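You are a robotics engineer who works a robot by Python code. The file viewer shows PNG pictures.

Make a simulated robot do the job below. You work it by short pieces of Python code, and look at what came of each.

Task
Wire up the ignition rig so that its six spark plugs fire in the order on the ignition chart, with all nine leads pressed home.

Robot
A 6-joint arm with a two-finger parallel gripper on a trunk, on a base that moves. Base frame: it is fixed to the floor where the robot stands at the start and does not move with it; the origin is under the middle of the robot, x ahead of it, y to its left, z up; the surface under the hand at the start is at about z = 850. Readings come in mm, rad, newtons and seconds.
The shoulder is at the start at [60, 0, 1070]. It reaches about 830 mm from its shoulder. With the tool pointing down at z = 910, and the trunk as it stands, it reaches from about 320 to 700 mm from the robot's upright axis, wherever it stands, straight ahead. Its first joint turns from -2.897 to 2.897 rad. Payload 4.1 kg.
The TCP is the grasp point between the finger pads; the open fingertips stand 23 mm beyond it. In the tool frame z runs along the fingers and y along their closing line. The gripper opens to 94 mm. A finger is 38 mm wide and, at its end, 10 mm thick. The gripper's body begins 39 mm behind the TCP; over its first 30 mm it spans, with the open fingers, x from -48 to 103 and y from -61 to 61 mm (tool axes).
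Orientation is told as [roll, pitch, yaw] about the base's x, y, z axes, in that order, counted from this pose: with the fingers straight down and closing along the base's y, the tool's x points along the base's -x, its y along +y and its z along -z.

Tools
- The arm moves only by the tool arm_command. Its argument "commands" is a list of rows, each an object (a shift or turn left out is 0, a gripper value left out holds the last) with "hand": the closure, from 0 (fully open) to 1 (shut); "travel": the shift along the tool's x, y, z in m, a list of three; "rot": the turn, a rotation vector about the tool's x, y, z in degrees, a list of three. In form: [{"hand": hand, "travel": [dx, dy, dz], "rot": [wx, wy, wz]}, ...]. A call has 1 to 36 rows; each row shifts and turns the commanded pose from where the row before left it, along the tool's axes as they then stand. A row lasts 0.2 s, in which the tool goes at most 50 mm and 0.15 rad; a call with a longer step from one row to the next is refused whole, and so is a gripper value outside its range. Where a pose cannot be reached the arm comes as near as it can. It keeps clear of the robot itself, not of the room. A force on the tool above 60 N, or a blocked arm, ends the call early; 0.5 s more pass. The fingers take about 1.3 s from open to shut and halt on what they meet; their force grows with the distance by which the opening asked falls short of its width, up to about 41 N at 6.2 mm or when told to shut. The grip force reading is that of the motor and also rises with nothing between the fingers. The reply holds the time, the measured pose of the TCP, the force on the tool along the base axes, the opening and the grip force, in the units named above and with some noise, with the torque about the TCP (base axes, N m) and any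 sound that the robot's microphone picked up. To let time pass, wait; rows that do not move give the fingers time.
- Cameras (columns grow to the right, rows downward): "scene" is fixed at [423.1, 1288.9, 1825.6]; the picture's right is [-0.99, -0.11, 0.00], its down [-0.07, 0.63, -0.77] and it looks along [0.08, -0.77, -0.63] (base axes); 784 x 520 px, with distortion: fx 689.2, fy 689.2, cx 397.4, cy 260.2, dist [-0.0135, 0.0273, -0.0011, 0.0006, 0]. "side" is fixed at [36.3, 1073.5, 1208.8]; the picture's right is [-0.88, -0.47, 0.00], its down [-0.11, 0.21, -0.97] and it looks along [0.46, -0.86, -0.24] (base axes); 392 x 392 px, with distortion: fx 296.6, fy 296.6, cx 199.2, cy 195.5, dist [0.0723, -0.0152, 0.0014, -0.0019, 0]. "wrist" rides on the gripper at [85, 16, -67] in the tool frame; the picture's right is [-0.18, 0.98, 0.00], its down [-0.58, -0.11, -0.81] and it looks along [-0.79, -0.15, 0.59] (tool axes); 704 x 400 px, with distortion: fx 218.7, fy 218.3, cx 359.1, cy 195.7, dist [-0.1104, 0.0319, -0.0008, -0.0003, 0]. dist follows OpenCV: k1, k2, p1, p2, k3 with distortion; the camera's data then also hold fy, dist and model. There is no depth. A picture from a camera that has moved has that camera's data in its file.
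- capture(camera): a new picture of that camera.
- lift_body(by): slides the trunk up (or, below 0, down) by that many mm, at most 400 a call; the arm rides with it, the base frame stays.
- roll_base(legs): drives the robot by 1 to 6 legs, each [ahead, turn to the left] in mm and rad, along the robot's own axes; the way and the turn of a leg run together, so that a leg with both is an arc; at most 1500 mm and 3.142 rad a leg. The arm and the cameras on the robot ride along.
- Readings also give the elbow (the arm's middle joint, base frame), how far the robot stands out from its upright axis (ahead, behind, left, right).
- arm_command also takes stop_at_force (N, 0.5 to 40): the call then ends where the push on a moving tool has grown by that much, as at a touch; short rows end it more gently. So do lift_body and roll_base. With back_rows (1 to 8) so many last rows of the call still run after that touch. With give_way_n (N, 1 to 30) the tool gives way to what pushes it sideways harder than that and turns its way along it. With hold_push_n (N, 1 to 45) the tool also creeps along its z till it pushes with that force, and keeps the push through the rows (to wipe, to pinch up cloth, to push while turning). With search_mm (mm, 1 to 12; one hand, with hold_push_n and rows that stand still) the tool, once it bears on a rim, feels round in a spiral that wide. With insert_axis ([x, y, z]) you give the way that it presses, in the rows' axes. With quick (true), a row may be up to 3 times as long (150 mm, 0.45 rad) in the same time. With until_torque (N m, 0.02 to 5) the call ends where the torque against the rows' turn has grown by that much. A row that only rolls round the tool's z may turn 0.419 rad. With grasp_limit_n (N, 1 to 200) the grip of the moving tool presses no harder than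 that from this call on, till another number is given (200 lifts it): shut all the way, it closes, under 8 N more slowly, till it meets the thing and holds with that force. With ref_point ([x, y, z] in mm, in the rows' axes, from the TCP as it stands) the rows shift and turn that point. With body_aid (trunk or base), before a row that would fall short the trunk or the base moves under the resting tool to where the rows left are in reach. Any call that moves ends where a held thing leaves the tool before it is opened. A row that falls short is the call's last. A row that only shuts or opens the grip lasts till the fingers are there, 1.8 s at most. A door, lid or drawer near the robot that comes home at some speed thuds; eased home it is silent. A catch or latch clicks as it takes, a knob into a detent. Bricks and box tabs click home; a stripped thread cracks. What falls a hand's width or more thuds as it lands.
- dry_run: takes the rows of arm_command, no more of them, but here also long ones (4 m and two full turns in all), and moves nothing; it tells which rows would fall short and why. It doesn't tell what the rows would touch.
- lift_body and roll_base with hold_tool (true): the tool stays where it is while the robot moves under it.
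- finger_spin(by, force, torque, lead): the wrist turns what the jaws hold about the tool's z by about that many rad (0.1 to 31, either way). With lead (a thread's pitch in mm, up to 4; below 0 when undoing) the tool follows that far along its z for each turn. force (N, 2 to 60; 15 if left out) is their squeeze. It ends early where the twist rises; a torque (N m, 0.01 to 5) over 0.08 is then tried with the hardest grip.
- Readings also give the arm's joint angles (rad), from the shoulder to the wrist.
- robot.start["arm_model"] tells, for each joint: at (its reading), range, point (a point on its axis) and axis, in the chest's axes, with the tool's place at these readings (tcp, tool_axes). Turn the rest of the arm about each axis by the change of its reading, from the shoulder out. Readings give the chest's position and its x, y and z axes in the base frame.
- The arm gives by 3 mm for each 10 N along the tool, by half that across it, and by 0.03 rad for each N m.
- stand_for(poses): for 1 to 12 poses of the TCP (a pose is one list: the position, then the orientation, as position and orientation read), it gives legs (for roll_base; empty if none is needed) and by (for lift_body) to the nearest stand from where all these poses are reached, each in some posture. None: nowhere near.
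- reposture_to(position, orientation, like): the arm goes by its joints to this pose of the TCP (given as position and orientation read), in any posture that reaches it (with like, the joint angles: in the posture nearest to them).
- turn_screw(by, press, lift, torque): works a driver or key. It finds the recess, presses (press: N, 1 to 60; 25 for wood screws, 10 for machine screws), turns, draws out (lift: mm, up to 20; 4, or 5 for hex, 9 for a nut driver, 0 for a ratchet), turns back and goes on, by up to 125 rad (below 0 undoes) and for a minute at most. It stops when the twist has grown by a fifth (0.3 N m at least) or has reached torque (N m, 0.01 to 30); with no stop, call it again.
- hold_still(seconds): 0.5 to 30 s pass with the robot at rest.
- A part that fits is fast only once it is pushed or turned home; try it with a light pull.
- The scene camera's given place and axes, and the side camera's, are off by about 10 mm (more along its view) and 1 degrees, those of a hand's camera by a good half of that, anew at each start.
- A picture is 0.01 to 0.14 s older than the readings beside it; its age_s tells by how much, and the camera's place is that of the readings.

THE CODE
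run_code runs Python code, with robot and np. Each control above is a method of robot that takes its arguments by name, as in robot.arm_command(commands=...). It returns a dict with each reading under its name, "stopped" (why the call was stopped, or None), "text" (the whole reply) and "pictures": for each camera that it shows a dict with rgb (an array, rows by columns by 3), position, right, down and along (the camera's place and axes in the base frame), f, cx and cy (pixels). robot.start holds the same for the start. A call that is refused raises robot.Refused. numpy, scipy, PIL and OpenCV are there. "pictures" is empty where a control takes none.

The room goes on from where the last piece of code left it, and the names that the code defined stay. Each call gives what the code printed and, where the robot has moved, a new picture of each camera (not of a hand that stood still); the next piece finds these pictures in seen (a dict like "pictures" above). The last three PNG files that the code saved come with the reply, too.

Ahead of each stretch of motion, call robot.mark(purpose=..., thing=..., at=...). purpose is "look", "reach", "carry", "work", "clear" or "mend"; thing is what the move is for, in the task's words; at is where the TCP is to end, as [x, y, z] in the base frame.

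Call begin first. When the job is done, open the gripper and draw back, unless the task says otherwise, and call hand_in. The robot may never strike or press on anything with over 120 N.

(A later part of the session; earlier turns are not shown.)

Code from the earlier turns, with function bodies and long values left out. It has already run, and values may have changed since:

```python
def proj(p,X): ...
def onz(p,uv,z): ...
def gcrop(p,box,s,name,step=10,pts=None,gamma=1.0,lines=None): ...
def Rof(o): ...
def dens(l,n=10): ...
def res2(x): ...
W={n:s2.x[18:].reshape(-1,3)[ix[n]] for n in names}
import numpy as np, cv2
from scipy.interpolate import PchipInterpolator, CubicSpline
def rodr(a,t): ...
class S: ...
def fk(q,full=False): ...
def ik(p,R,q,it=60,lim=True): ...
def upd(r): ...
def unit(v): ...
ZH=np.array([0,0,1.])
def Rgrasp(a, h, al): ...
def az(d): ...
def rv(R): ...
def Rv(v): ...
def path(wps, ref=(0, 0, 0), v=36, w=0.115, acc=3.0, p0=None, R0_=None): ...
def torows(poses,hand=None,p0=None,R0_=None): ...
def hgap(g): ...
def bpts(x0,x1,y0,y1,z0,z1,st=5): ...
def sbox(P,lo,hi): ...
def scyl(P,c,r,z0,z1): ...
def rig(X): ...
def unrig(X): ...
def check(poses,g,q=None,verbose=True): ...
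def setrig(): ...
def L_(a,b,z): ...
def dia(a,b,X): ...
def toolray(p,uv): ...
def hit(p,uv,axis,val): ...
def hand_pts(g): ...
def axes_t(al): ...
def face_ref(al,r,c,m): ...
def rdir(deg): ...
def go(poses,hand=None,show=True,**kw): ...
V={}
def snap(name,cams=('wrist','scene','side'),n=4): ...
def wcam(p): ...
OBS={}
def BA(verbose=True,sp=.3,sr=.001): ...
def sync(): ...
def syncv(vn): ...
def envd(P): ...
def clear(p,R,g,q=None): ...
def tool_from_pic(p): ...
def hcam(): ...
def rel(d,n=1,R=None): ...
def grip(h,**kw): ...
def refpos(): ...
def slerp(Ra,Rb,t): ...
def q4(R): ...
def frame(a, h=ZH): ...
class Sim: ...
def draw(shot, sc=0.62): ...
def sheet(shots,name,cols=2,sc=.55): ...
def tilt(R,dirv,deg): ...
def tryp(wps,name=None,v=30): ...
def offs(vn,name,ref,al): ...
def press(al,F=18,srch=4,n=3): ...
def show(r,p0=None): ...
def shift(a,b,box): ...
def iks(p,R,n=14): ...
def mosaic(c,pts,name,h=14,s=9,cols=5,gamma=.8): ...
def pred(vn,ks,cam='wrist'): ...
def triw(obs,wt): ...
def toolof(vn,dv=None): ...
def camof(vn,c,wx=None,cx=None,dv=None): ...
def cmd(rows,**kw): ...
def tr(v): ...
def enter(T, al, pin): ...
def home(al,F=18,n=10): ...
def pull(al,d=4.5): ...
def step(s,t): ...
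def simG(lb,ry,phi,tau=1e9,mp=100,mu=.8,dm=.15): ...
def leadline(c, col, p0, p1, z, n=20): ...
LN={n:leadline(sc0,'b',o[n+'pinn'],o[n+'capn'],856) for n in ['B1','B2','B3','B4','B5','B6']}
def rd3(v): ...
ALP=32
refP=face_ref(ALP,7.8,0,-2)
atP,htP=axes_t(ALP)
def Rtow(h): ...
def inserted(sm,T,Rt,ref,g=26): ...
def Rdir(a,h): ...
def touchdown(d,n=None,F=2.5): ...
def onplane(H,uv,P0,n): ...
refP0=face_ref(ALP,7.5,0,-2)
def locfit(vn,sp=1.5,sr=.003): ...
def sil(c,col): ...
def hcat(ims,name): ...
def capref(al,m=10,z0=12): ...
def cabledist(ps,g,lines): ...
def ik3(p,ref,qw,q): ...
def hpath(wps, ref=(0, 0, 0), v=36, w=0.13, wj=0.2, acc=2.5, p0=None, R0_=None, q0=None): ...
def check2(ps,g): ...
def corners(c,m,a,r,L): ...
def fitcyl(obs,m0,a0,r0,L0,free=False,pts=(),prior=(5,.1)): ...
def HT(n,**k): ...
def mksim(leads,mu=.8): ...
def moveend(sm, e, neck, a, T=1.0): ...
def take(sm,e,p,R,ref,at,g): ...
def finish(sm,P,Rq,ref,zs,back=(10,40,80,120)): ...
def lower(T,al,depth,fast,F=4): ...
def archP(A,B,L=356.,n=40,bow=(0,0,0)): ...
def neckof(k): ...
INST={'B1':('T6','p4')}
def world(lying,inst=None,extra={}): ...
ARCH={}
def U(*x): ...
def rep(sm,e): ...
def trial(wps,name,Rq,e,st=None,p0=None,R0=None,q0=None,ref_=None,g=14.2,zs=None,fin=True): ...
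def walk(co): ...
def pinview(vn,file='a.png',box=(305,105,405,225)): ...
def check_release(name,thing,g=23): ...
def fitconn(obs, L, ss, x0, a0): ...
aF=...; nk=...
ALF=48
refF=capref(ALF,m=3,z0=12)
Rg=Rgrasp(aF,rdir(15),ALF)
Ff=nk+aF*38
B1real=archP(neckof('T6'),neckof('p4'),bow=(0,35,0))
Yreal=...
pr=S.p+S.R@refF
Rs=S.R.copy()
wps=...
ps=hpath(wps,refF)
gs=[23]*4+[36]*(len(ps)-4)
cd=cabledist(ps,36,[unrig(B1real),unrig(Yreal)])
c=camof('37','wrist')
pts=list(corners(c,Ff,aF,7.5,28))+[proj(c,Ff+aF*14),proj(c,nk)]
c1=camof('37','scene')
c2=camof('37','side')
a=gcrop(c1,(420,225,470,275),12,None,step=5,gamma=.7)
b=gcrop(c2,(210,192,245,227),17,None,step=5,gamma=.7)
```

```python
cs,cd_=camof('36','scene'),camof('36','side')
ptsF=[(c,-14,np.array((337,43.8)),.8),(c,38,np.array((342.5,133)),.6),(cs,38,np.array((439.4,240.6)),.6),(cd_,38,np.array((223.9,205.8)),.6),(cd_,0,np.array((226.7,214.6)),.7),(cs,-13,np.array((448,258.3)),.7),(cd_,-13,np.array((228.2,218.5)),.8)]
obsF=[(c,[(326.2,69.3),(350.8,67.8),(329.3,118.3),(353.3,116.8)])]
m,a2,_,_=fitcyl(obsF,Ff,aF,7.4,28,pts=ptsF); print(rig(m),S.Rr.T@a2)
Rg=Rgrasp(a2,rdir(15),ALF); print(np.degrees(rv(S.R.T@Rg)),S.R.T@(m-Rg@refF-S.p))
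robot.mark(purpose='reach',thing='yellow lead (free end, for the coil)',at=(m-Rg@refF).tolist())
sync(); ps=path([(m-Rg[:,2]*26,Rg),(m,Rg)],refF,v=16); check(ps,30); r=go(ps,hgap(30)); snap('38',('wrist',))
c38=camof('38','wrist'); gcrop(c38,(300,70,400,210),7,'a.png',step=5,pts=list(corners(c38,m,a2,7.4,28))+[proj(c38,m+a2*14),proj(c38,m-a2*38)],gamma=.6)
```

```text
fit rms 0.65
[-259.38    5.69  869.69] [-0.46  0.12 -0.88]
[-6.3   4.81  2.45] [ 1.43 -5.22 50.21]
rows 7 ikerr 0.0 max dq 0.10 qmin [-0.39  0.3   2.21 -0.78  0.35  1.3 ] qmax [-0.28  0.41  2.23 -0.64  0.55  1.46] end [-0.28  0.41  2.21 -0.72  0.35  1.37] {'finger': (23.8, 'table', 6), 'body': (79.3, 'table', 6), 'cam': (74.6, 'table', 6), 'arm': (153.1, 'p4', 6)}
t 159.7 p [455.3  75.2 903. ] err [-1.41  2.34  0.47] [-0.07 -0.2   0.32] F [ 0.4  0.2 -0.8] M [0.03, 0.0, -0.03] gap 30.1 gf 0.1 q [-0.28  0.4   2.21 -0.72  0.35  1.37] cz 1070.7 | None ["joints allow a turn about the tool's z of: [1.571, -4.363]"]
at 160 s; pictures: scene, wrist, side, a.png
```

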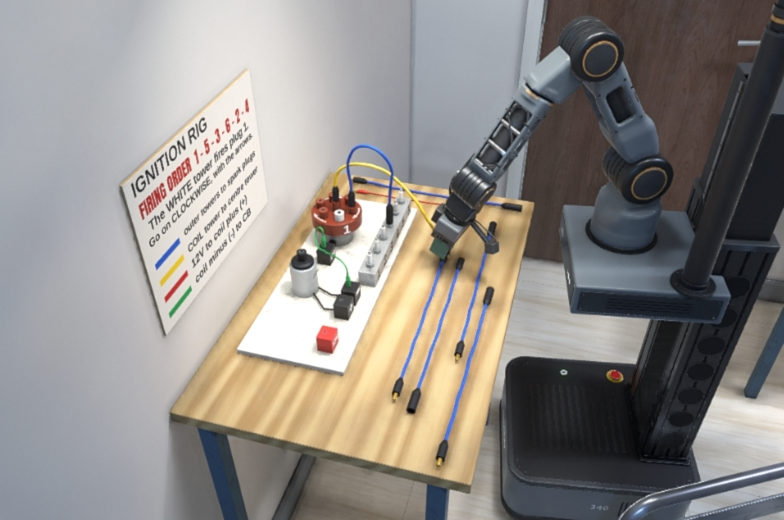

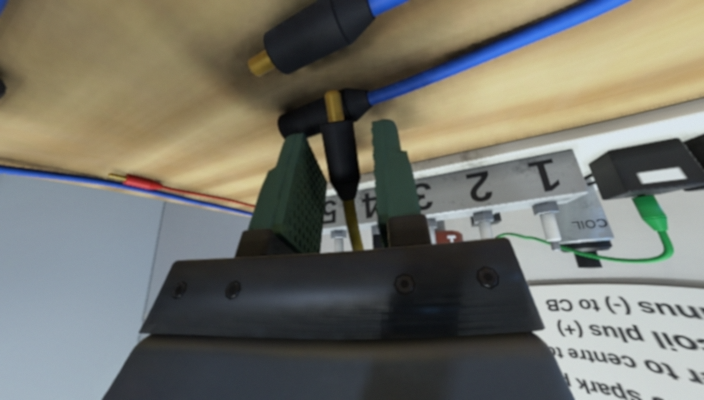

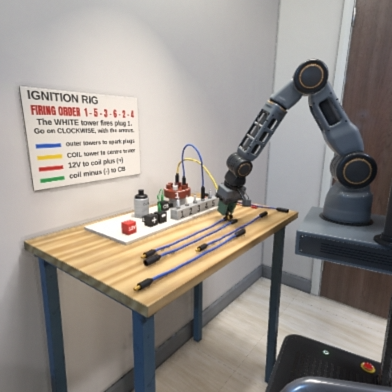

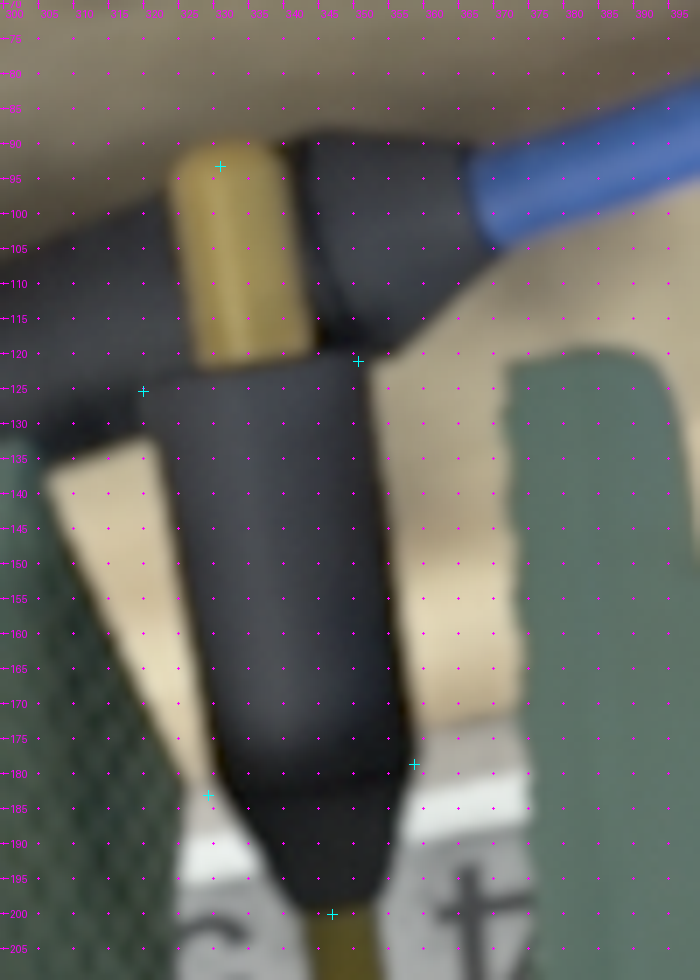

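```python
obsF2=obsF+[(c38,[(320,124),(352.2,119.5),(331,182.5),(360,178.5)])]
m,a2,rr,LL=fitcyl(obsF2,m,a2,7.4,28,pts=ptsF+[(c38,-14,np.array((331.7,91.3)),.8),(c38,38,np.array((348,199.5)),.7)])
mt=S.R.T@(m-S.p); att=S.R.T@a2; print(mt,att,np.degrees(np.arctan2(att[0],att[2])))
robot.mark(purpose='reach',thing='yellow lead (free end, for the coil)',at=(S.p+S.R[:,1]*mt[1]).tolist())
sync(); cmd([dict(tr([0,(mt-att*14)[1],0]),hand=hgap(26)),{'hand':1.0}]); snap('39',('wrist',))
al=float(np.degrees(np.arctan2(att[0],att[2]))); ref=mt*[1,0,1]; at,ht=axes_t(al); Hh=hcam()
gcrop(V['39']['wrist'],(300,70,400,210),7,'a.png',step=5,pts=list(corners(Hh,ref,at,7.4,28))+[proj(Hh,ref+at*14),proj(Hh,ref-at*38)],gamma=.6)
```

```text
fit rms 1.04
[17.22 -0.95 28.7 ] [0.76 0.   0.64] 49.85539166014023
t 160.4 moved [ 0.43 -0.74  0.5 ] F [ 0.56 -0.31  0.1 ] M [ 0.03 -0.01 -0.04] gap 14.4 []
at 160 s; pictures: scene, wrist, side, a.png
```

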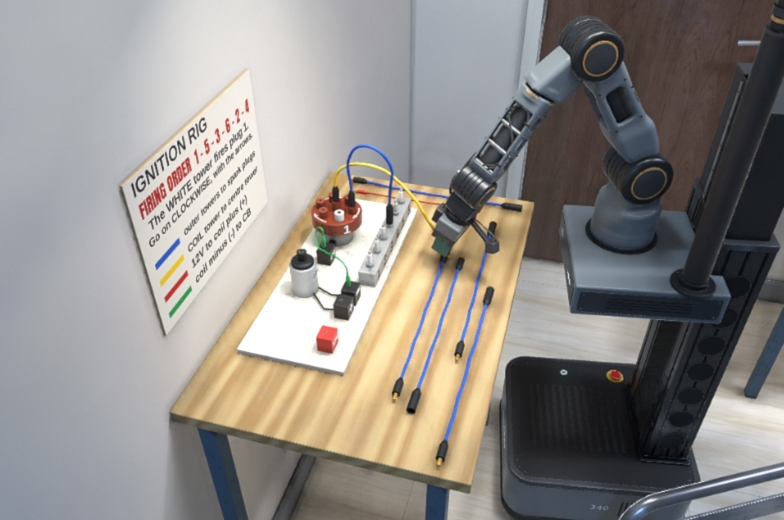

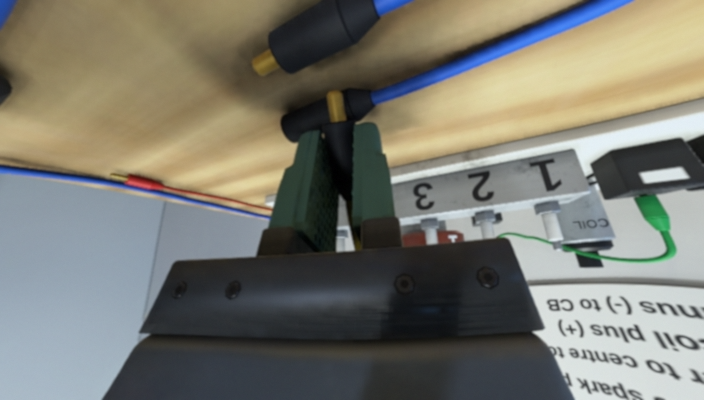

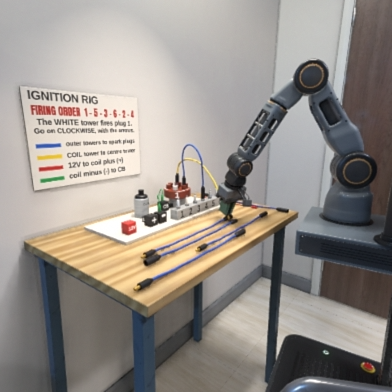

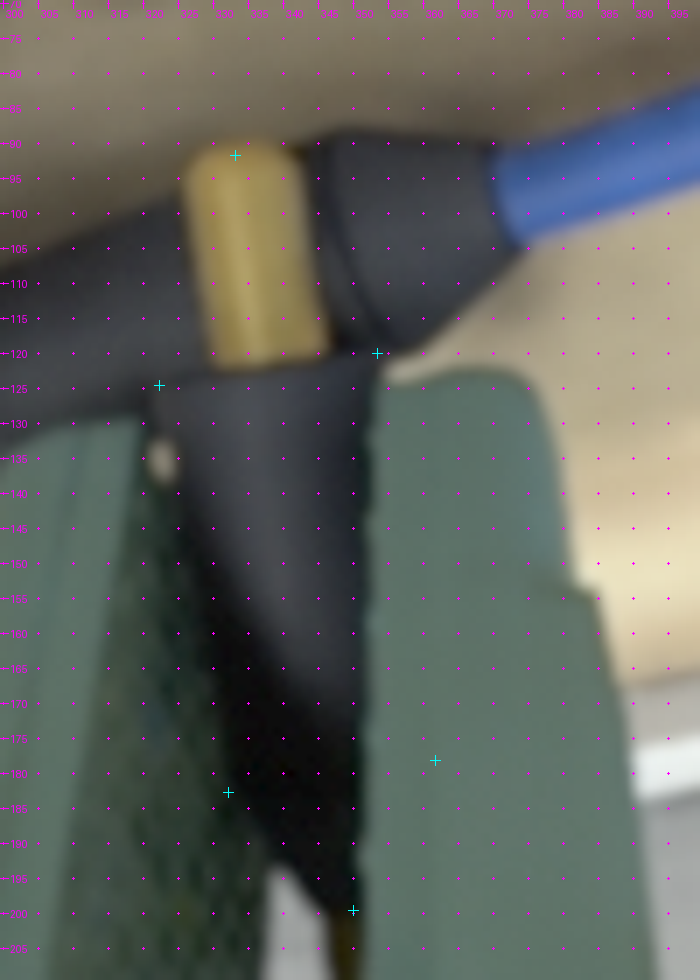

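```python
def resamp(P,n=40):
    P=np.array(P,float); s=np.r_[0,np.cumsum(np.linalg.norm(np.diff(P,axis=0),axis=1))]; f=PchipInterpolator(s,P); return f(np.linspace(0,s[-1],n))
ARCH['B1']=archP(neckof('T6'),neckof('p4'),bow=(0,45,0))
Yp=resamp([[0,0,1002],[0,0,1020],[-8,-5,1050],[-40,-12,1080],[-90,-22,1078],[-135,-22,1050],[-185,-12,995],[-220,-3,945],[-242,1,903]])
sm=world(['B2'],extra={'Y':dict(HT('Y'),P=Yp)}); 
moveend(sm,'YA',neckof('TC'),-ZH,.1); take(sm,'YB',S.p,S.R,ref,at,14.4); st1=sm.save(); L0={n:sm.line(n)[0].copy() for n in sm.L}
Rq=Rgrasp(-ZH,rdir(12),al); sync()
wC=[(U(-250,6,930),S.R.copy()),(U(-215,15,1075),Rgrasp(rd3([-.45,.1,-.88]),rdir(15),al)),(U(-160,110,1105),Rgrasp(rd3([-.3,.25,-.9]),rdir(18),al)),(U(-35,185,1040),Rgrasp(rd3([-.05,.12,-1]),rdir(14),al)),(W['coil']+ZH*24,Rq)]
ps,sh=trial(wC,'coil',Rq,'YB',st1,ref_=ref); sheet(sh,'a.png'); print(S.Qplan[::4].round(2))
```

```text
rows 18 err 0.0 limit margin 0.35 j6 0.36 0.88 end [-0.46  0.98  0.94 -0.92  0.79  1.37] {'finger': (26.3, 'coil', 17), 'body': (76.4, 'coil', 17), 'cam': (61.8, 'minusplug', 17), 'arm': (152.1, 'minusplug', 17)}
YB neck [   5.  194. 1026.] dir [ 0.  0. -1.] moved {'B2': 4, 'B1': 12}
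YB neck [   5.  194. 1002.] dir [ 0.  0. -1.] moved {'B2': 4, 'B1': 13}
[[-0.28  0.39  2.21 -0.7   0.36  1.34]
 [-0.28  0.16  2.06 -0.4   0.7   0.97]
 [-0.34  0.18  1.74 -0.35  0.87  0.99]
 [-0.44  0.54  1.35 -0.6   0.8   1.3 ]
 [-0.46  0.96  0.96 -0.91  0.79  1.37]]
at 160 s; pictures: a.png
```

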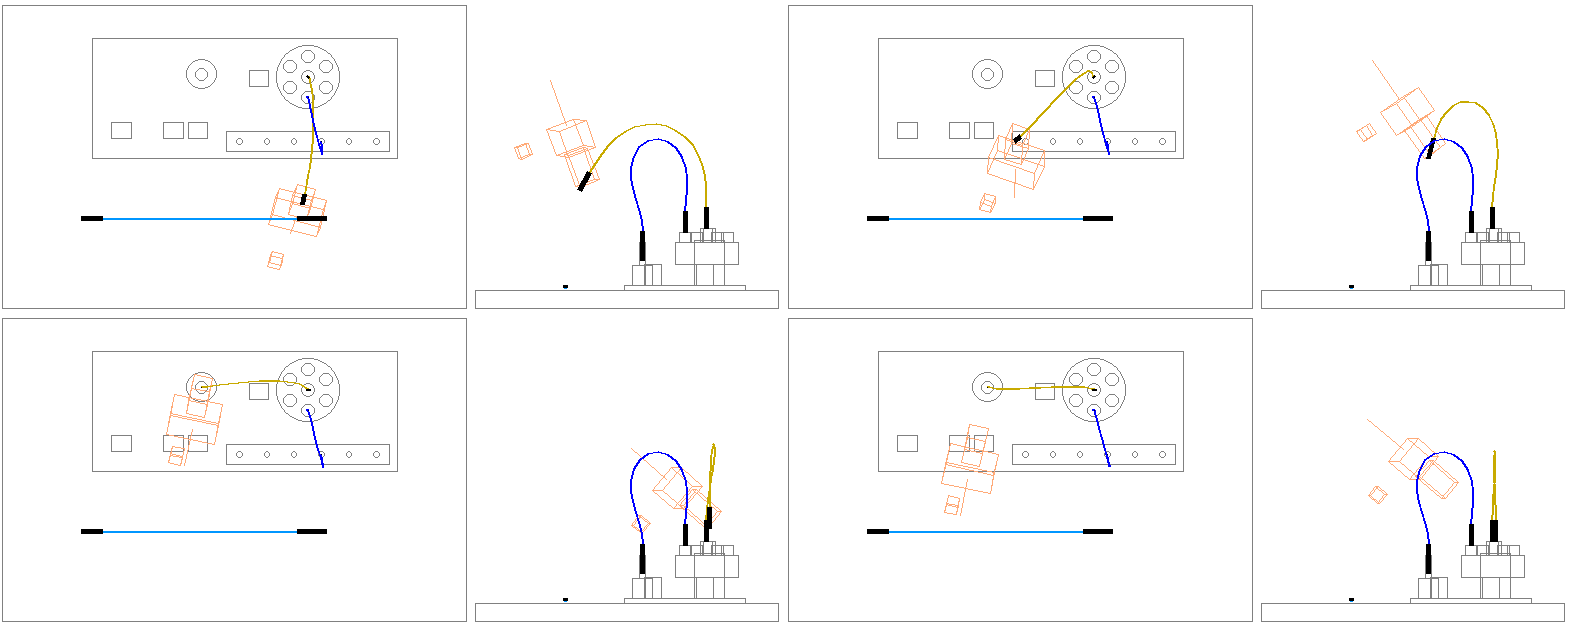

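```python
sync(); ps=hpath(wC,ref); assert check2(ps,14.4)
robot.mark(purpose='carry',thing='yellow lead to the coil tower',at=(W['coil']-Rq@ref).tolist())
r=go(ps); snap('40')
pp=pred('40',['coil','CB','minus','p1','T1','T2']); print(pp)
Hh=hcam(); gcrop(V['40']['wrist'],(270,10,400,130),8,'a.png',step=5,pts=list(pp.values())+[proj(Hh,ref+at*14)],gamma=.7)
```

```text
rows 18 err 0.0 limit margin 0.35 j6 0.36 0.88 end [-0.46  0.98  0.94 -0.92  0.79  1.37] {'finger': (26.3, 'coil', 17), 'body': (76.4, 'coil', 17), 'cam': (61.8, 'minusplug', 17), 'arm': (152.1, 'minusplug', 17)}
t 164.6 p [ 733.8  220.6 1018.8] err [ 2.04 -1.   -0.76] [ 0.14 -0.05 -0.26] F [-0.6  0.  -0.9] M [-0.01, -0.02, -0.02] gap 14.3 gf 41.2 q [-0.46  0.99  0.92 -0.91  0.8   1.36] cz 1070.7 | None ["joints allow a turn about the tool's z of: [1.571, -4.363]"]
{'coil': array([328.96,  69.58]), 'CB': array([138.82,  -6.12]), 'minus': array([107617.56, 201339.61]), 'p1': array([-1.36e+11, -4.97e+10]), 'T1': array([ 87.57, 121.68]), 'T2': array([158.63, 124.51])}
at 165 s; pictures: scene, wrist, side, a.png
```

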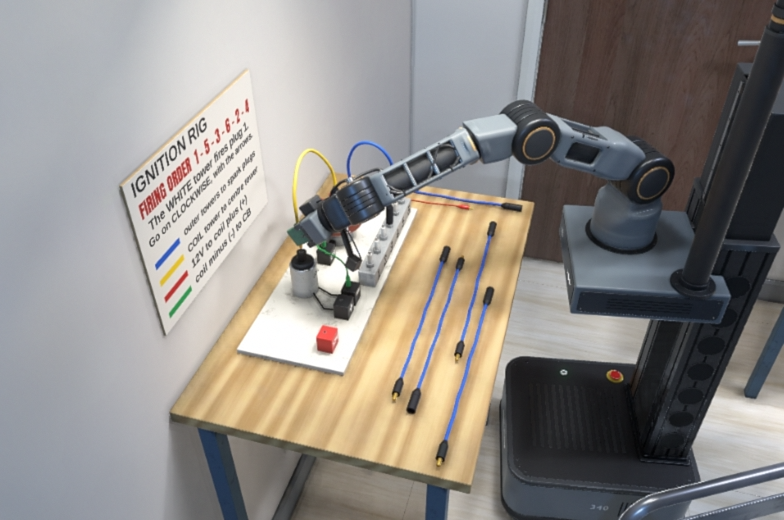

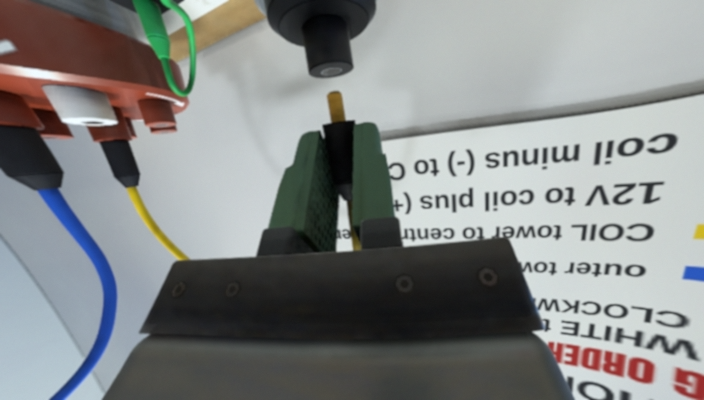

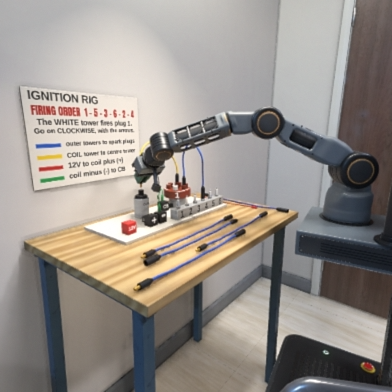

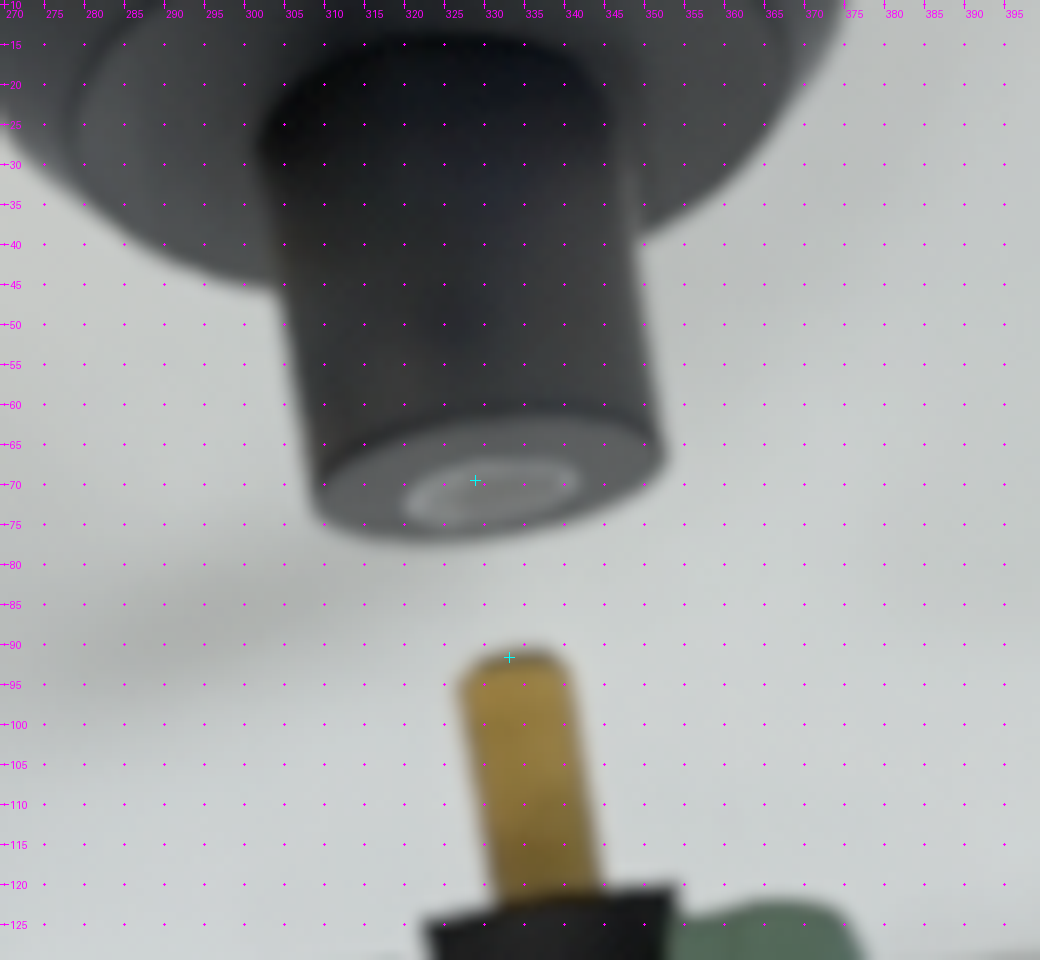

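```python
c=camof('40','wrist'); print(corners(c,W['coil'],ZH,11,20).round(1))
c35=camof('35','wrist'); print(corners(c35,W['TC'],ZH,11,20).round(1),corners(c35,W['T5'],ZH,11,20).round(1))
mosaic(c,{k:pp[k] for k in ['T1','T2']},'a.png',h=24,s=9)
print({k:[(kk,v[k]) for kk,v in OBS.items() if k in v] for k in ['coil']})
```

```text
[[304.2  72.3]
 [353.3  65.5]
 [296.3  24.8]
 [346.5  18.3]]
[[319.2 102.9]
 [357.4  99.9]
 [316.9  71.5]
 [354.1  68.9]] [[320.2  42.9]
 [372.7  37.2]
 [317.2   3. ]
 [367.5  -2.6]]
{'coil': [(('0', 'scene'), (301.0, 250.9)), (('0', 'side'), (140.6, 189.3)), (('0', 'wrist'), (362.9, 220.5)), (('6', 'wrist'), (518.3, 199.8)), (('19', 'wrist'), (320.2, 34.7, 0.5)), (('22', 'wrist'), (429, 163, 0.8))]}
at 165 s; pictures: a.png
```

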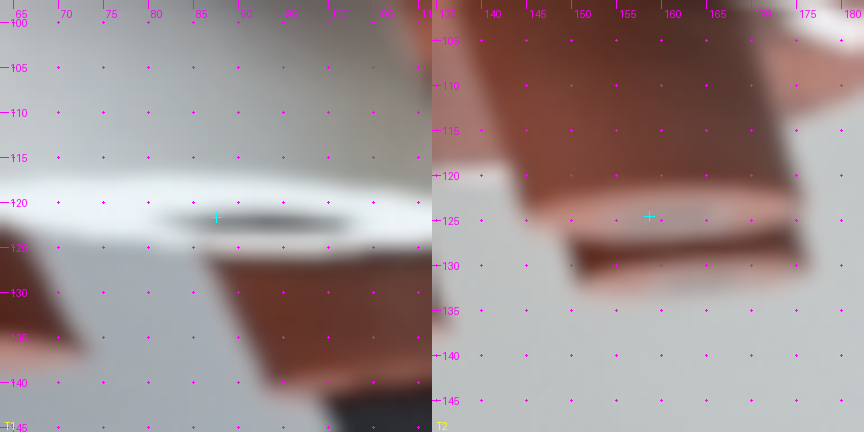

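```python
OBS[('40','wrist')]={'coil':(331,71,.5),'T1':(91.5,122.3,1.5),'T2':(160.3,124.5,.8)}
locfit('40'); T=offs('40','coil',ref+np.array([0,.2,0]),al)
robot.mark(purpose='work',thing='yellow lead into the coil tower',at=(S.p+S.R@T).tolist())
sync(); enter(T,al,14); r=press(al,F=26,srch=3)
def check_hold(name,thing):
    robot.mark(purpose='work',thing=thing+' (light pull check)',at=S.p.tolist())
    p0=S.p.copy(); pull(al,4.5); at,_=axes_t(al); f=S.F@(S.R@at); mv=-(S.p-p0)@(S.R@at); print('pull %.1f N, moved %.1f'%(f,mv))
    if f>2.5 and mv<2: S.done.add(name); return True
    print('NOT HOLDING?'); return False
if 'snap' in r['text']: check_hold('coil','yellow lead in the coil tower')
snap('41')
```

```text
dv [-1.08 -0.2  -0.44 -0.05  0.01 -0.01] res [-0.0, -0.1, -0.6, -0.1, 0.2, 0.3]
coil along 22.80  toward hand 1.33  y 0.51 | tool(fit)-reading [-1.08 -0.2  -0.44]
t 166.6 moved [ -2.12  -0.05 -10.  ] F [0.38 1.38 0.7 ] M [ 0.06 -0.04  0.  ] gap 14.3 ["stopped in row 7: the force on the tool changed by as much as was asked; the commanded pose now lies on the row's line, as far along as the tool got"]
left to home 12.8
moved [ -0.03   2.63 -12.8 ] F [-3.47 -0.48  5.1 ] M [0.0, 0.12, -0.03] gap 14.3 t 170.7
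mean force: [0.57, 0.91, 9.29]
joints allow a turn about the tool's z of: [1.396, -4.363]
the tool went since the first touch: [-0.2, 1.8, -13.3]
heard: snap
stopped in row 3: it sank and bears again, or is held from two sides; the commanded pose is now the measured one
t 171.6 moved [0.28 0.15 0.1 ] F [-4.32 -1.43 -3.9 ] M [-0.01  0.21 -0.03] gap 14.3 ['mean force: [-4.56, -0.8, -3.57]']
pull 3.8 N, moved 0.1
at 172 s; pictures: scene, wrist, side
```

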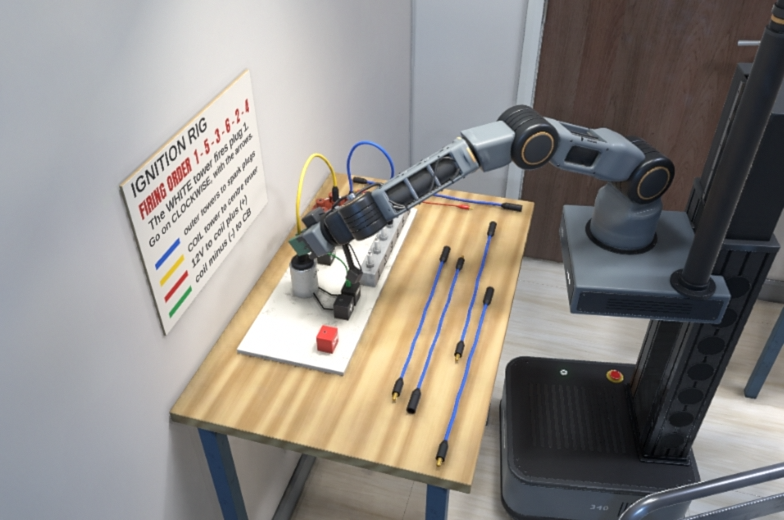

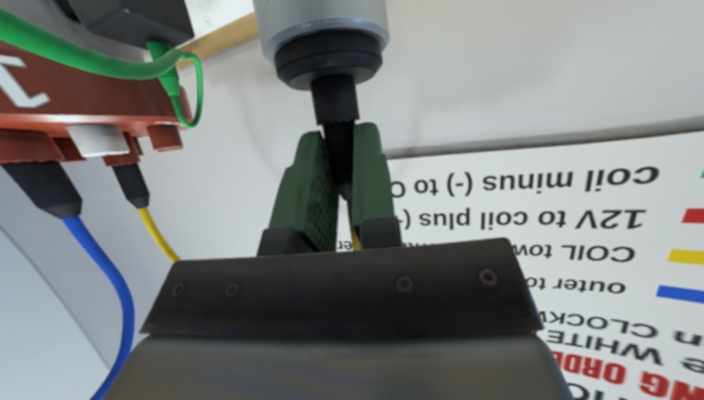

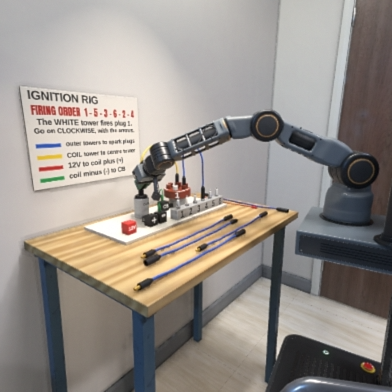

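```python
INST['Y']=('TC','coil')
c=camof('41','scene'); c2=camof('41','side')
def bootview(vn,faces,file='a.png'):
    c=camof(vn,'scene'); ims=[]
    for k,(F,a) in faces.items():
        pts=[proj(c,F+a*s) for s in (14,0,-28,-38)]; u0,v0=np.round(pts[2]*.5+pts[1]*.5).astype(int); ims.append(gcrop(c,(u0-17,v0-20,u0+17,v0+20),13,None,step=5,pts=pts,gamma=.7))
    hcat(ims,file)
FP={n:(unrig(np.r_[LN[n][0,:2]+unit(LN[n][0,:2]-LN[n][1,:2])*38,858.3]),rd3(np.r_[LN[n][0,:2]-LN[n][1,:2],0])) for n in ['B2','B3','B4','B5','B6']}
for n,(F,a) in FP.items():
    R=Rgrasp(a,ZH,ALP); print(n,rig(F),S.Rr.T@a,np.round(iks(F-R@refP,R),2).tolist())
bootview('41',{k:FP[k] for k in ['B2','B4','B5']})
for k in ('T2','T1'):
  for h in (30,40,45,50,55,65):
    R=Rtow(h); o=iks(W[k]-R@refP,R,8); print(k,h,np.round(o,2).tolist(),clear(W[k]-R@refP,R,23))
print(S.q)
```

```text
B2 [-255.86  412.16  858.3 ] [-0.03  1.    0.  ] [[-0.6, 1.01, 1.43, 1.71, 0.69, 0.86]]
B3 [-292.72   -3.14  858.3 ] [-0.01 -1.    0.  ] [[-0.57, 0.86, 1.77, -0.69, 1.39, -0.38], [-0.57, 0.86, 1.77, 2.46, -1.39, 2.76]]
B4 [-344.35  287.2   858.3 ] [-0.02  1.    0.  ] [[-0.53, 0.73, 2.09, 2.04, 0.83, 0.35]]
B5 [-364.26  527.2   858.3 ] [-0.01  1.    0.  ] [[-0.9, 1.07, 1.3, 1.93, 0.47, 0.88]]
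B6 [  49.03 -252.49  858.3 ] [1.   0.01 0.  ] [[0.4, 0.98, 1.5, 2.56, 0.39, 0.41], [0.4, 0.98, 1.5, -0.58, -0.39, -2.73]]
T2 30 [[-0.22, 0.91, 1.06, -0.57, 0.89, 1.21], [-0.22, 0.91, 1.06, 2.57, -0.89, -1.93]] [(-2.0, 'finger', 'T1'), (23.0, 'body', 'T6boot'), (47.4, 'cam', 'p1')]
T2 40 [[-0.23, 0.99, 0.92, -0.58, 1.04, 1.35], [-0.23, 0.99, 0.92, 2.56, -1.04, -1.79]] [(-2.0, 'finger', 'T1'), (29.9, 'body', 'T6boot'), (53.1, 'cam', 'p1')]
T2 45 [[-0.24, 1.04, 0.83, -0.58, 1.12, 1.41], [-0.24, 1.04, 0.83, 2.56, -1.12, -1.73]] [(-2.0, 'finger', 'T1'), (33.3, 'body', 'T6boot'), (60.3, 'cam', 'p1')]
T2 50 [[-0.25, 1.09, 0.73, -0.57, 1.21, 1.46], [-0.25, 1.09, 0.73, 2.57, -1.21, -1.68]] [(-2.0, 'finger', 'T1'), (36.4, 'body', 'T6boot'), (54.6, 'cam', 'coilboot')]
T2 55 [[-0.25, 1.16, 0.59, -0.57, 1.31, 1.51], [-0.25, 1.16, 0.59, 2.57, -1.31, -1.64]] [(-1.1, 'finger', 'T1'), (39.5, 'body', 'T6boot'), (41.7, 'cam', 'coilboot')]
T2 65 [] [(2.6, 'finger', 'T1'), (45.1, 'body', 'T6boot'), (15.0, 'cam', 'coilboot')]
T1 30 [[-0.24, 0.79, 1.29, -0.62, 0.82, 1.31], [-0.24, 0.79, 1.29, 2.52, -0.82, -1.83]] [(4.5, 'finger', 'T6boot'), (38.5, 'body', 'T6boot'), (47.0, 'cam', 'p1')]
T1 40 [[-0.26, 0.85, 1.18, -0.63, 0.95, 1.46], [-0.26, 0.85, 1.18, 2.52, -0.95, -1.69]] [(6.4, 'finger', 'T6boot'), (42.0, 'body', 'T6boot'), (45.1, 'cam', 'p1')]
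T1 45 [[-0.27, 0.88, 1.12, -0.62, 1.03, 1.52], [-0.27, 0.88, 1.12, 2.52, -1.03, -1.62]] [(7.2, 'finger', 'T6boot'), (43.7, 'body', 'T6boot'), (45.7, 'cam', 'p1')]
T1 50 [[-0.27, 0.92, 1.05, -0.61, 1.1, 1.58], [-0.27, 0.92, 1.05, 2.53, -1.1, -1.57]] [(7.0, 'finger', 'T6boot'), (45.3, 'body', 'T6boot'), (48.9, 'cam', 'p1')]
T1 55 [[-0.28, 0.96, 0.97, -0.6, 1.18, 1.63], [-0.28, 0.96, 0.97, 2.54, -1.18, -1.51]] [(7.2, 'finger', 'T6boot'), (46.9, 'body', 'T6boot'), (54.4, 'cam', 'p1')]
T1 65 [[-0.28, 1.06, 0.78, -0.57, 1.34, 1.73], [-0.28, 1.06, 0.78, 2.57, -1.34, -1.41]] [(8.1, 'finger', 'T1'), (50.4, 'body', 'T6boot'), (51.0, 'cam', 'coilboot')]
[-0.47  1.02  0.95 -1.03  0.78  1.47]
at 172 s; pictures: a.png
```

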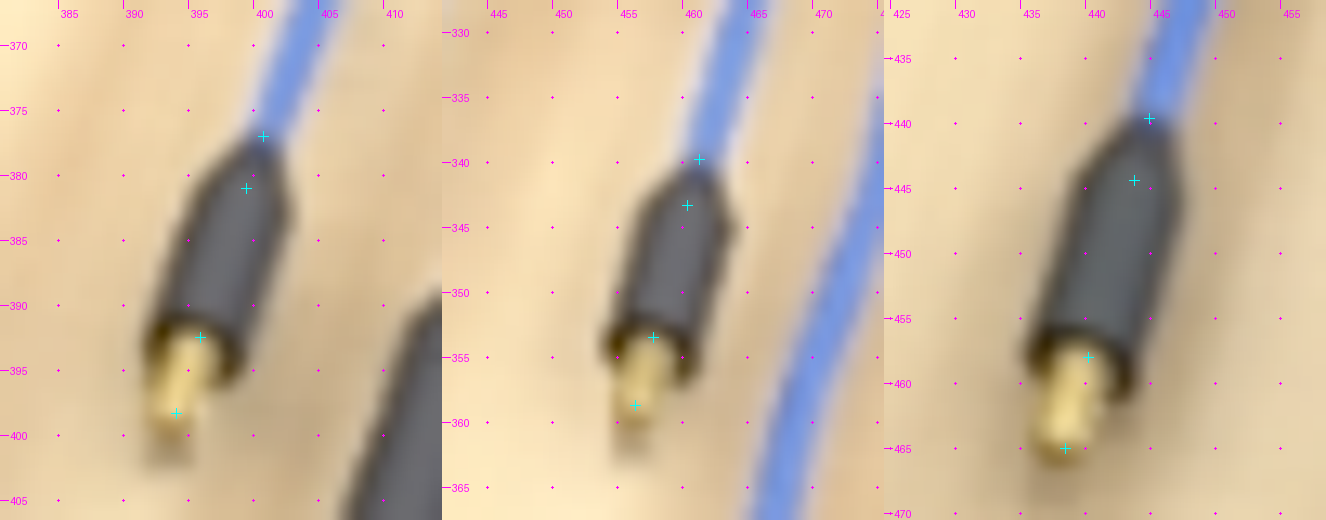

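```python
c=camof('41','scene')
for n,px in {'B2':(395.3,394),'B4':(457.3,354.6),'B5':(439.6,459.3)}.items(): FP[n]=(onz(c,np.array(px),858.3),rd3([-.01,1,0])); print(n,rig(FP[n][0]))
refP2=refP0+atP*3.2
sm=world(['B2','B3','B4','B5']); L0={n:sm.line(n)[0].copy() for n in sm.L}
Fb,ab=FP['B2']; Rpk=Rgrasp(ab,ZH,ALP); ppk=Fb-Rpk@refP2; qpk=ik(ppk,Rpk,np.array([-0.6,1.01,1.43,1.71,0.69,0.86]))[0]
take(sm,'B2A',ppk,Rpk,refP2,atP,14.2); st0=sm.save()
Rq=Rtow(47)
w2=[(U(-256,408,920),Rgrasp(rd3([0,1,-.15]),ZH,ALP)),
    (U(-250,365,1020),Rdir([0.15,.7,-.7],[0,.7,.7])),
    (U(-215,260,1085),tilt(Rtow(70),rdir(-40),24)),
    (U(-100,130,1070),tilt(Rtow(52),rdir(0),22)),
    (U(-15,55,1005),tilt(Rq,rdir(5),10)),
    (W['T2']+ZH*24,Rq)]
ps,sh=trial(w2,'T2',Rq,'B2B',st0,ppk,Rpk,qpk,ref_=refP2); sheet(sh,'a.png'); print(S.Qplan[::3].round(2))
print(cabledist(ps,14,[unrig(L0['B1'])]),cabledist(ps,14,[unrig(L0['Y'])]))
```

```text
B2 [-255.81  415.98  858.3 ]
B4 [-344.1   290.39  858.3 ]
B5 [-363.76  529.91  858.3 ]
rows 29 err 0.0 limit margin 0.45 j6 0.59 1.35 end [-0.24  1.03  0.76 -0.56  1.21  1.4 ] {'finger': (6.9, 'table', 0), 'body': (19.6, 'table', 0), 'cam': (63.7, 'coilboot', 28), 'arm': (69.5, 'table', 0)}
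B2B neck [-213.  -23.  899.] dir [-0.49  0.07 -0.87] moved {'B3': 0, 'B4': 0, 'B5': 0, 'B1': 4, 'Y': 2}
B2B neck [-217.  -24.  899.] dir [-0.49  0.07 -0.87] moved {'B3': 0, 'B4': 0, 'B5': 0, 'B1': 1, 'Y': 0}
[[-0.61  0.98  1.45  1.71  0.65  0.88]
 [-0.62  0.81  1.45  1.24  0.59  1.39]
 [-0.63  0.77  1.31  0.76  0.74  1.98]
 [-0.7   0.76  1.12  0.22  0.99  2.5 ]
 [-0.77  0.72  1.05 -0.15  1.16  2.54]
 [-0.8   0.66  1.09 -0.47  1.32  2.46]
 [-0.73  0.59  1.29 -0.77  1.29  2.32]
 [-0.56  0.6   1.36 -0.93  1.13  2.13]
 [-0.37  0.75  1.22 -0.82  1.03  1.82]
 [-0.25  1.01  0.8  -0.58  1.19  1.42]]
[225, 227, 228, 230, 232, 236, 243, 257, 280, 308, 328, 338, 335, 327, 318, 307, 284, 254, 219, 188, 159, 131, 101, 73, 48, 33, 19, 14, 14] [216, 217, 217, 216, 214, 213, 216, 226, 241, 251, 256, 259, 261, 259, 248, 236, 221, 200, 172, 144, 117, 93, 77, 54, 37, 24, 7, -2, 0]
at 172 s; pictures: a.png
```

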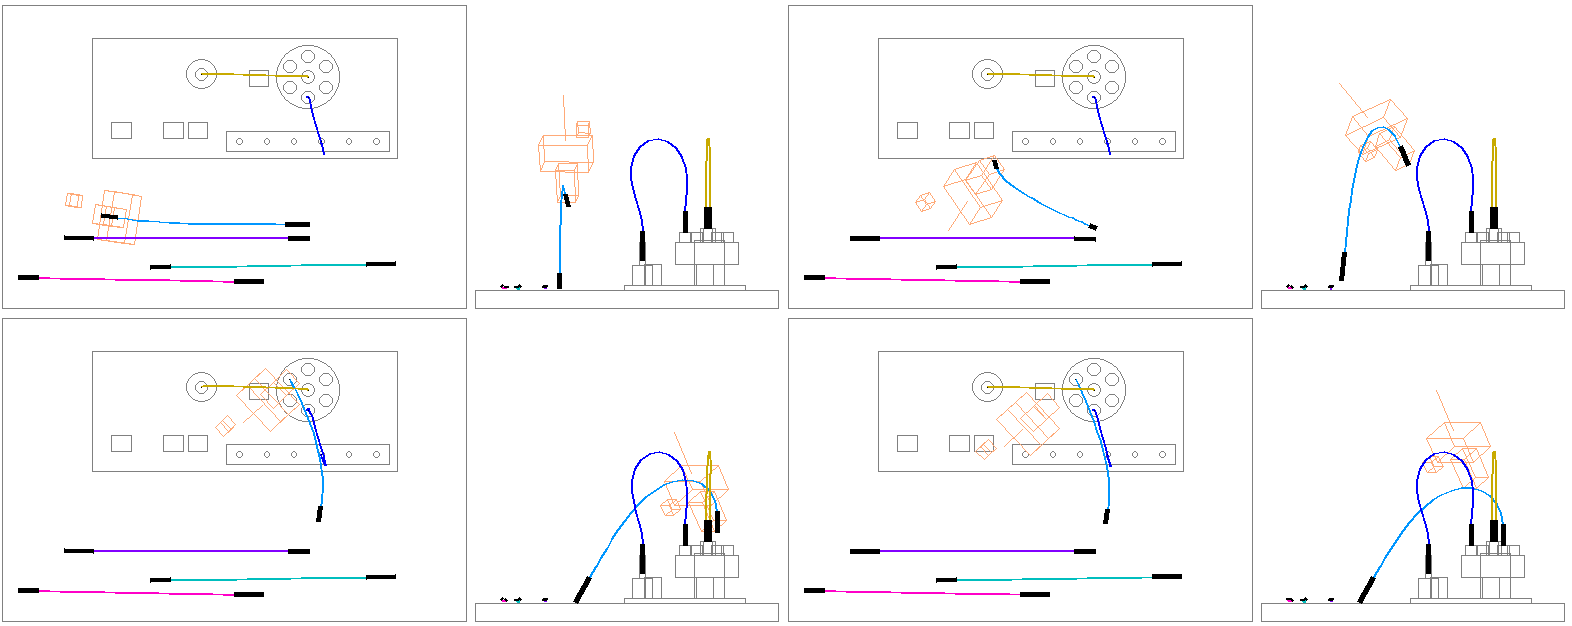

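```python
sync(); pr=S.p+S.R@refP2; Rs=S.R.copy()
wps=[(pr-Rs[:,2]*42,Rs),(U(-120,255,1030),.25),(U(-225,370,960),.82),(Fb+ZH*32,Rpk,qpk)]
ps=hpath(wps,refP2); gs=[25]*3+[32]*(len(ps)-3); ok=check2(ps,gs); print(cabledist(ps,32,[unrig(L0[k]) for k in L0]))
assert ok
robot.mark(purpose='clear',thing='yellow lead in the coil tower',at=S.p.tolist()); grip(hgap(25))
robot.mark(purpose='reach',thing='blue lead (pin for the second tower)',at=ppk.tolist())
r=go(ps,[hgap(g) for g in gs]); snap('42')
def preview(vn,F,a,box=(320,110,420,225)):
    c=camof(vn,'wrist'); pts=list(corners(c,F,a,7.4,28))+[proj(c,F+a*14),proj(c,F-a*38)]; print(np.round(pts,1).tolist()); gcrop(c,box,8,'a.png',step=5,pts=pts,gamma=.7); return c
c=preview('42',Fb,ab)
```

```text
rows 22 err 0.0 limit margin 0.95 j6 0.66 0.8 end [-0.61  0.93  1.47  1.69  0.66  0.92] {'finger': (3.0, 'coilboot', 0), 'body': (43.7, 'table', 21), 'cam': (43.1, 'minusplug', 0), 'arm': (91.6, 'table', 21)}
[10, 10, 31, 59, 82, 102, 120, 137, 150, 154, 157, 160, 156, 144, 130, 116, 102, 87, 68, 44, 28, 23]
gap 25.3 gf 0.1 F [-0.4 -0.5 -0.7] p [732.5 223.7 996.1] None []
t 177.7 p [515.4 447.8 911.7] err [-0.77 -1.63  0.6 ] [ 0.03 -0.46  0.28] F [-0.7  0.2  0.3] M [0.0, -0.01, 0.0] gap 32.3 gf 0.1 q [-0.6   0.93  1.47  1.69  0.67  0.91] cz 1070.7 | None ["joints allow a turn about the tool's z of: [2.094, -3.84]"]
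[[346.5, 153.6], [367.4, 151.6], [350.1, 192.9], [371.4, 190.9], [355.1, 133.8], [362.1, 206.3]]
at 178 s; pictures: scene, wrist, side, a.png
```

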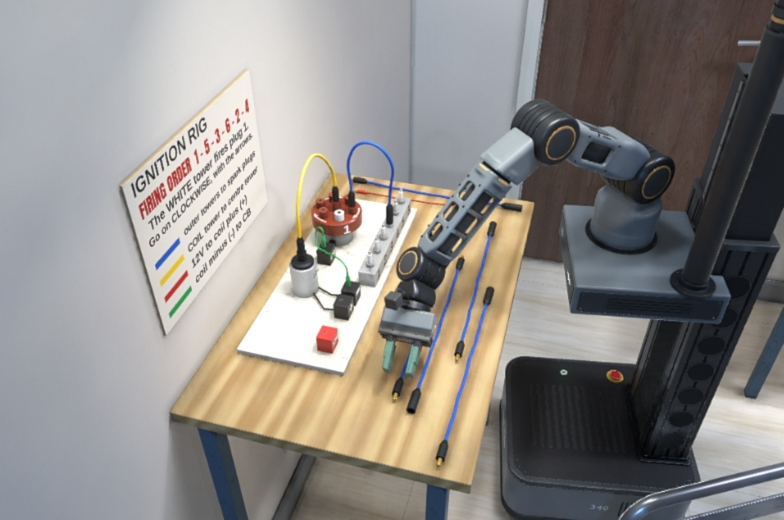

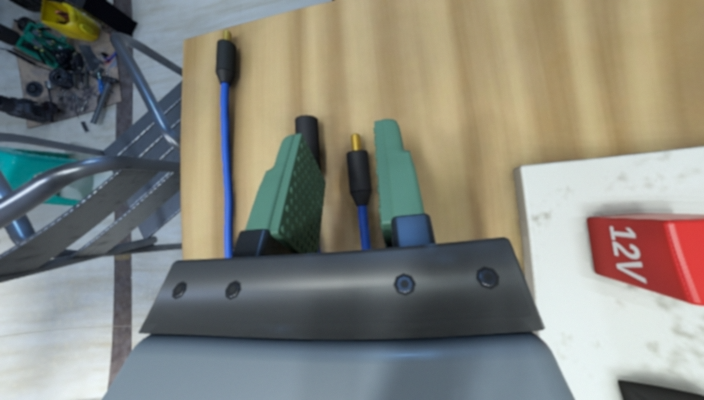

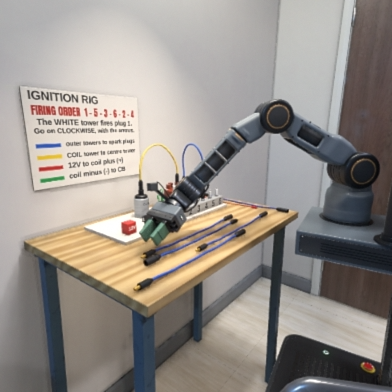

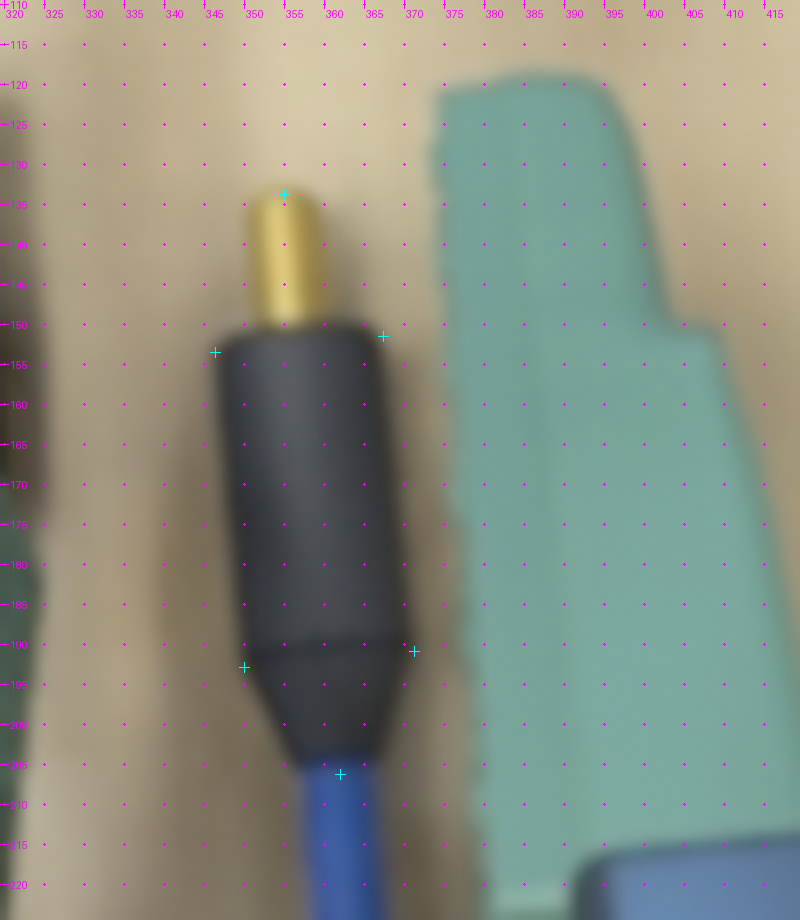

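```python
Fb=Fb+ab*.6
robot.mark(purpose='reach',thing='blue lead (pin for the second tower)',at=(Fb-Rpk@refP2).tolist())
sync(); ps=path([(Fb+ZH*4,Rpk)],refP2,v=14); go(ps,hgap(24)); touchdown(9)
snap('43',('wrist',)); print(rig(S.p+S.R@refP2))
def pinview(vn,rf,file='a.png',box=(305,100,405,220),at_=None):
    at_=atP if at_ is None else at_
    Hh=hcam(); pts=[proj(Hh,rf+at_*14),proj(Hh,rf)]+list(corners(Hh,rf,at_,7.4,28)); print(np.round(pts,1).tolist()); return gcrop(V[vn]['wrist'],box,8,file,step=5,pts=pts,gamma=.7)
pinview('43',refP2)
```

```text
t 178.9 p [516.9 450.5 883.6] err [0.64 0.48 0.5 ] [-0.01  0.06  0.37] F [-0.2 -0.5  0.2] M [-0.01, -0.02, 0.01] gap 24.5 gf 0.1 q [-0.61  1.    1.44  1.72  0.67  0.87] cz 1070.7 | None ["joints allow a turn about the tool's z of: [2.094, -3.84]"]
t 180.9 moved [ 1.1   0.08 -4.7 ] F [-0.03  0.2   1.5 ] M [-0.01  0.02  0.01] gap 24.5 ["stopped in row 7: the force on the tool changed by as much as was asked; the commanded pose now lies on the row's line, as far along as the tool got"]
[-254.34  417.21  858.06]
[[345.0, 117.3], [347.3, 140.8], [334.0, 141.8], [360.4, 139.4], [338.6, 191.6], [365.6, 188.9]]
at 181 s; pictures: scene, wrist, side, a.png
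```

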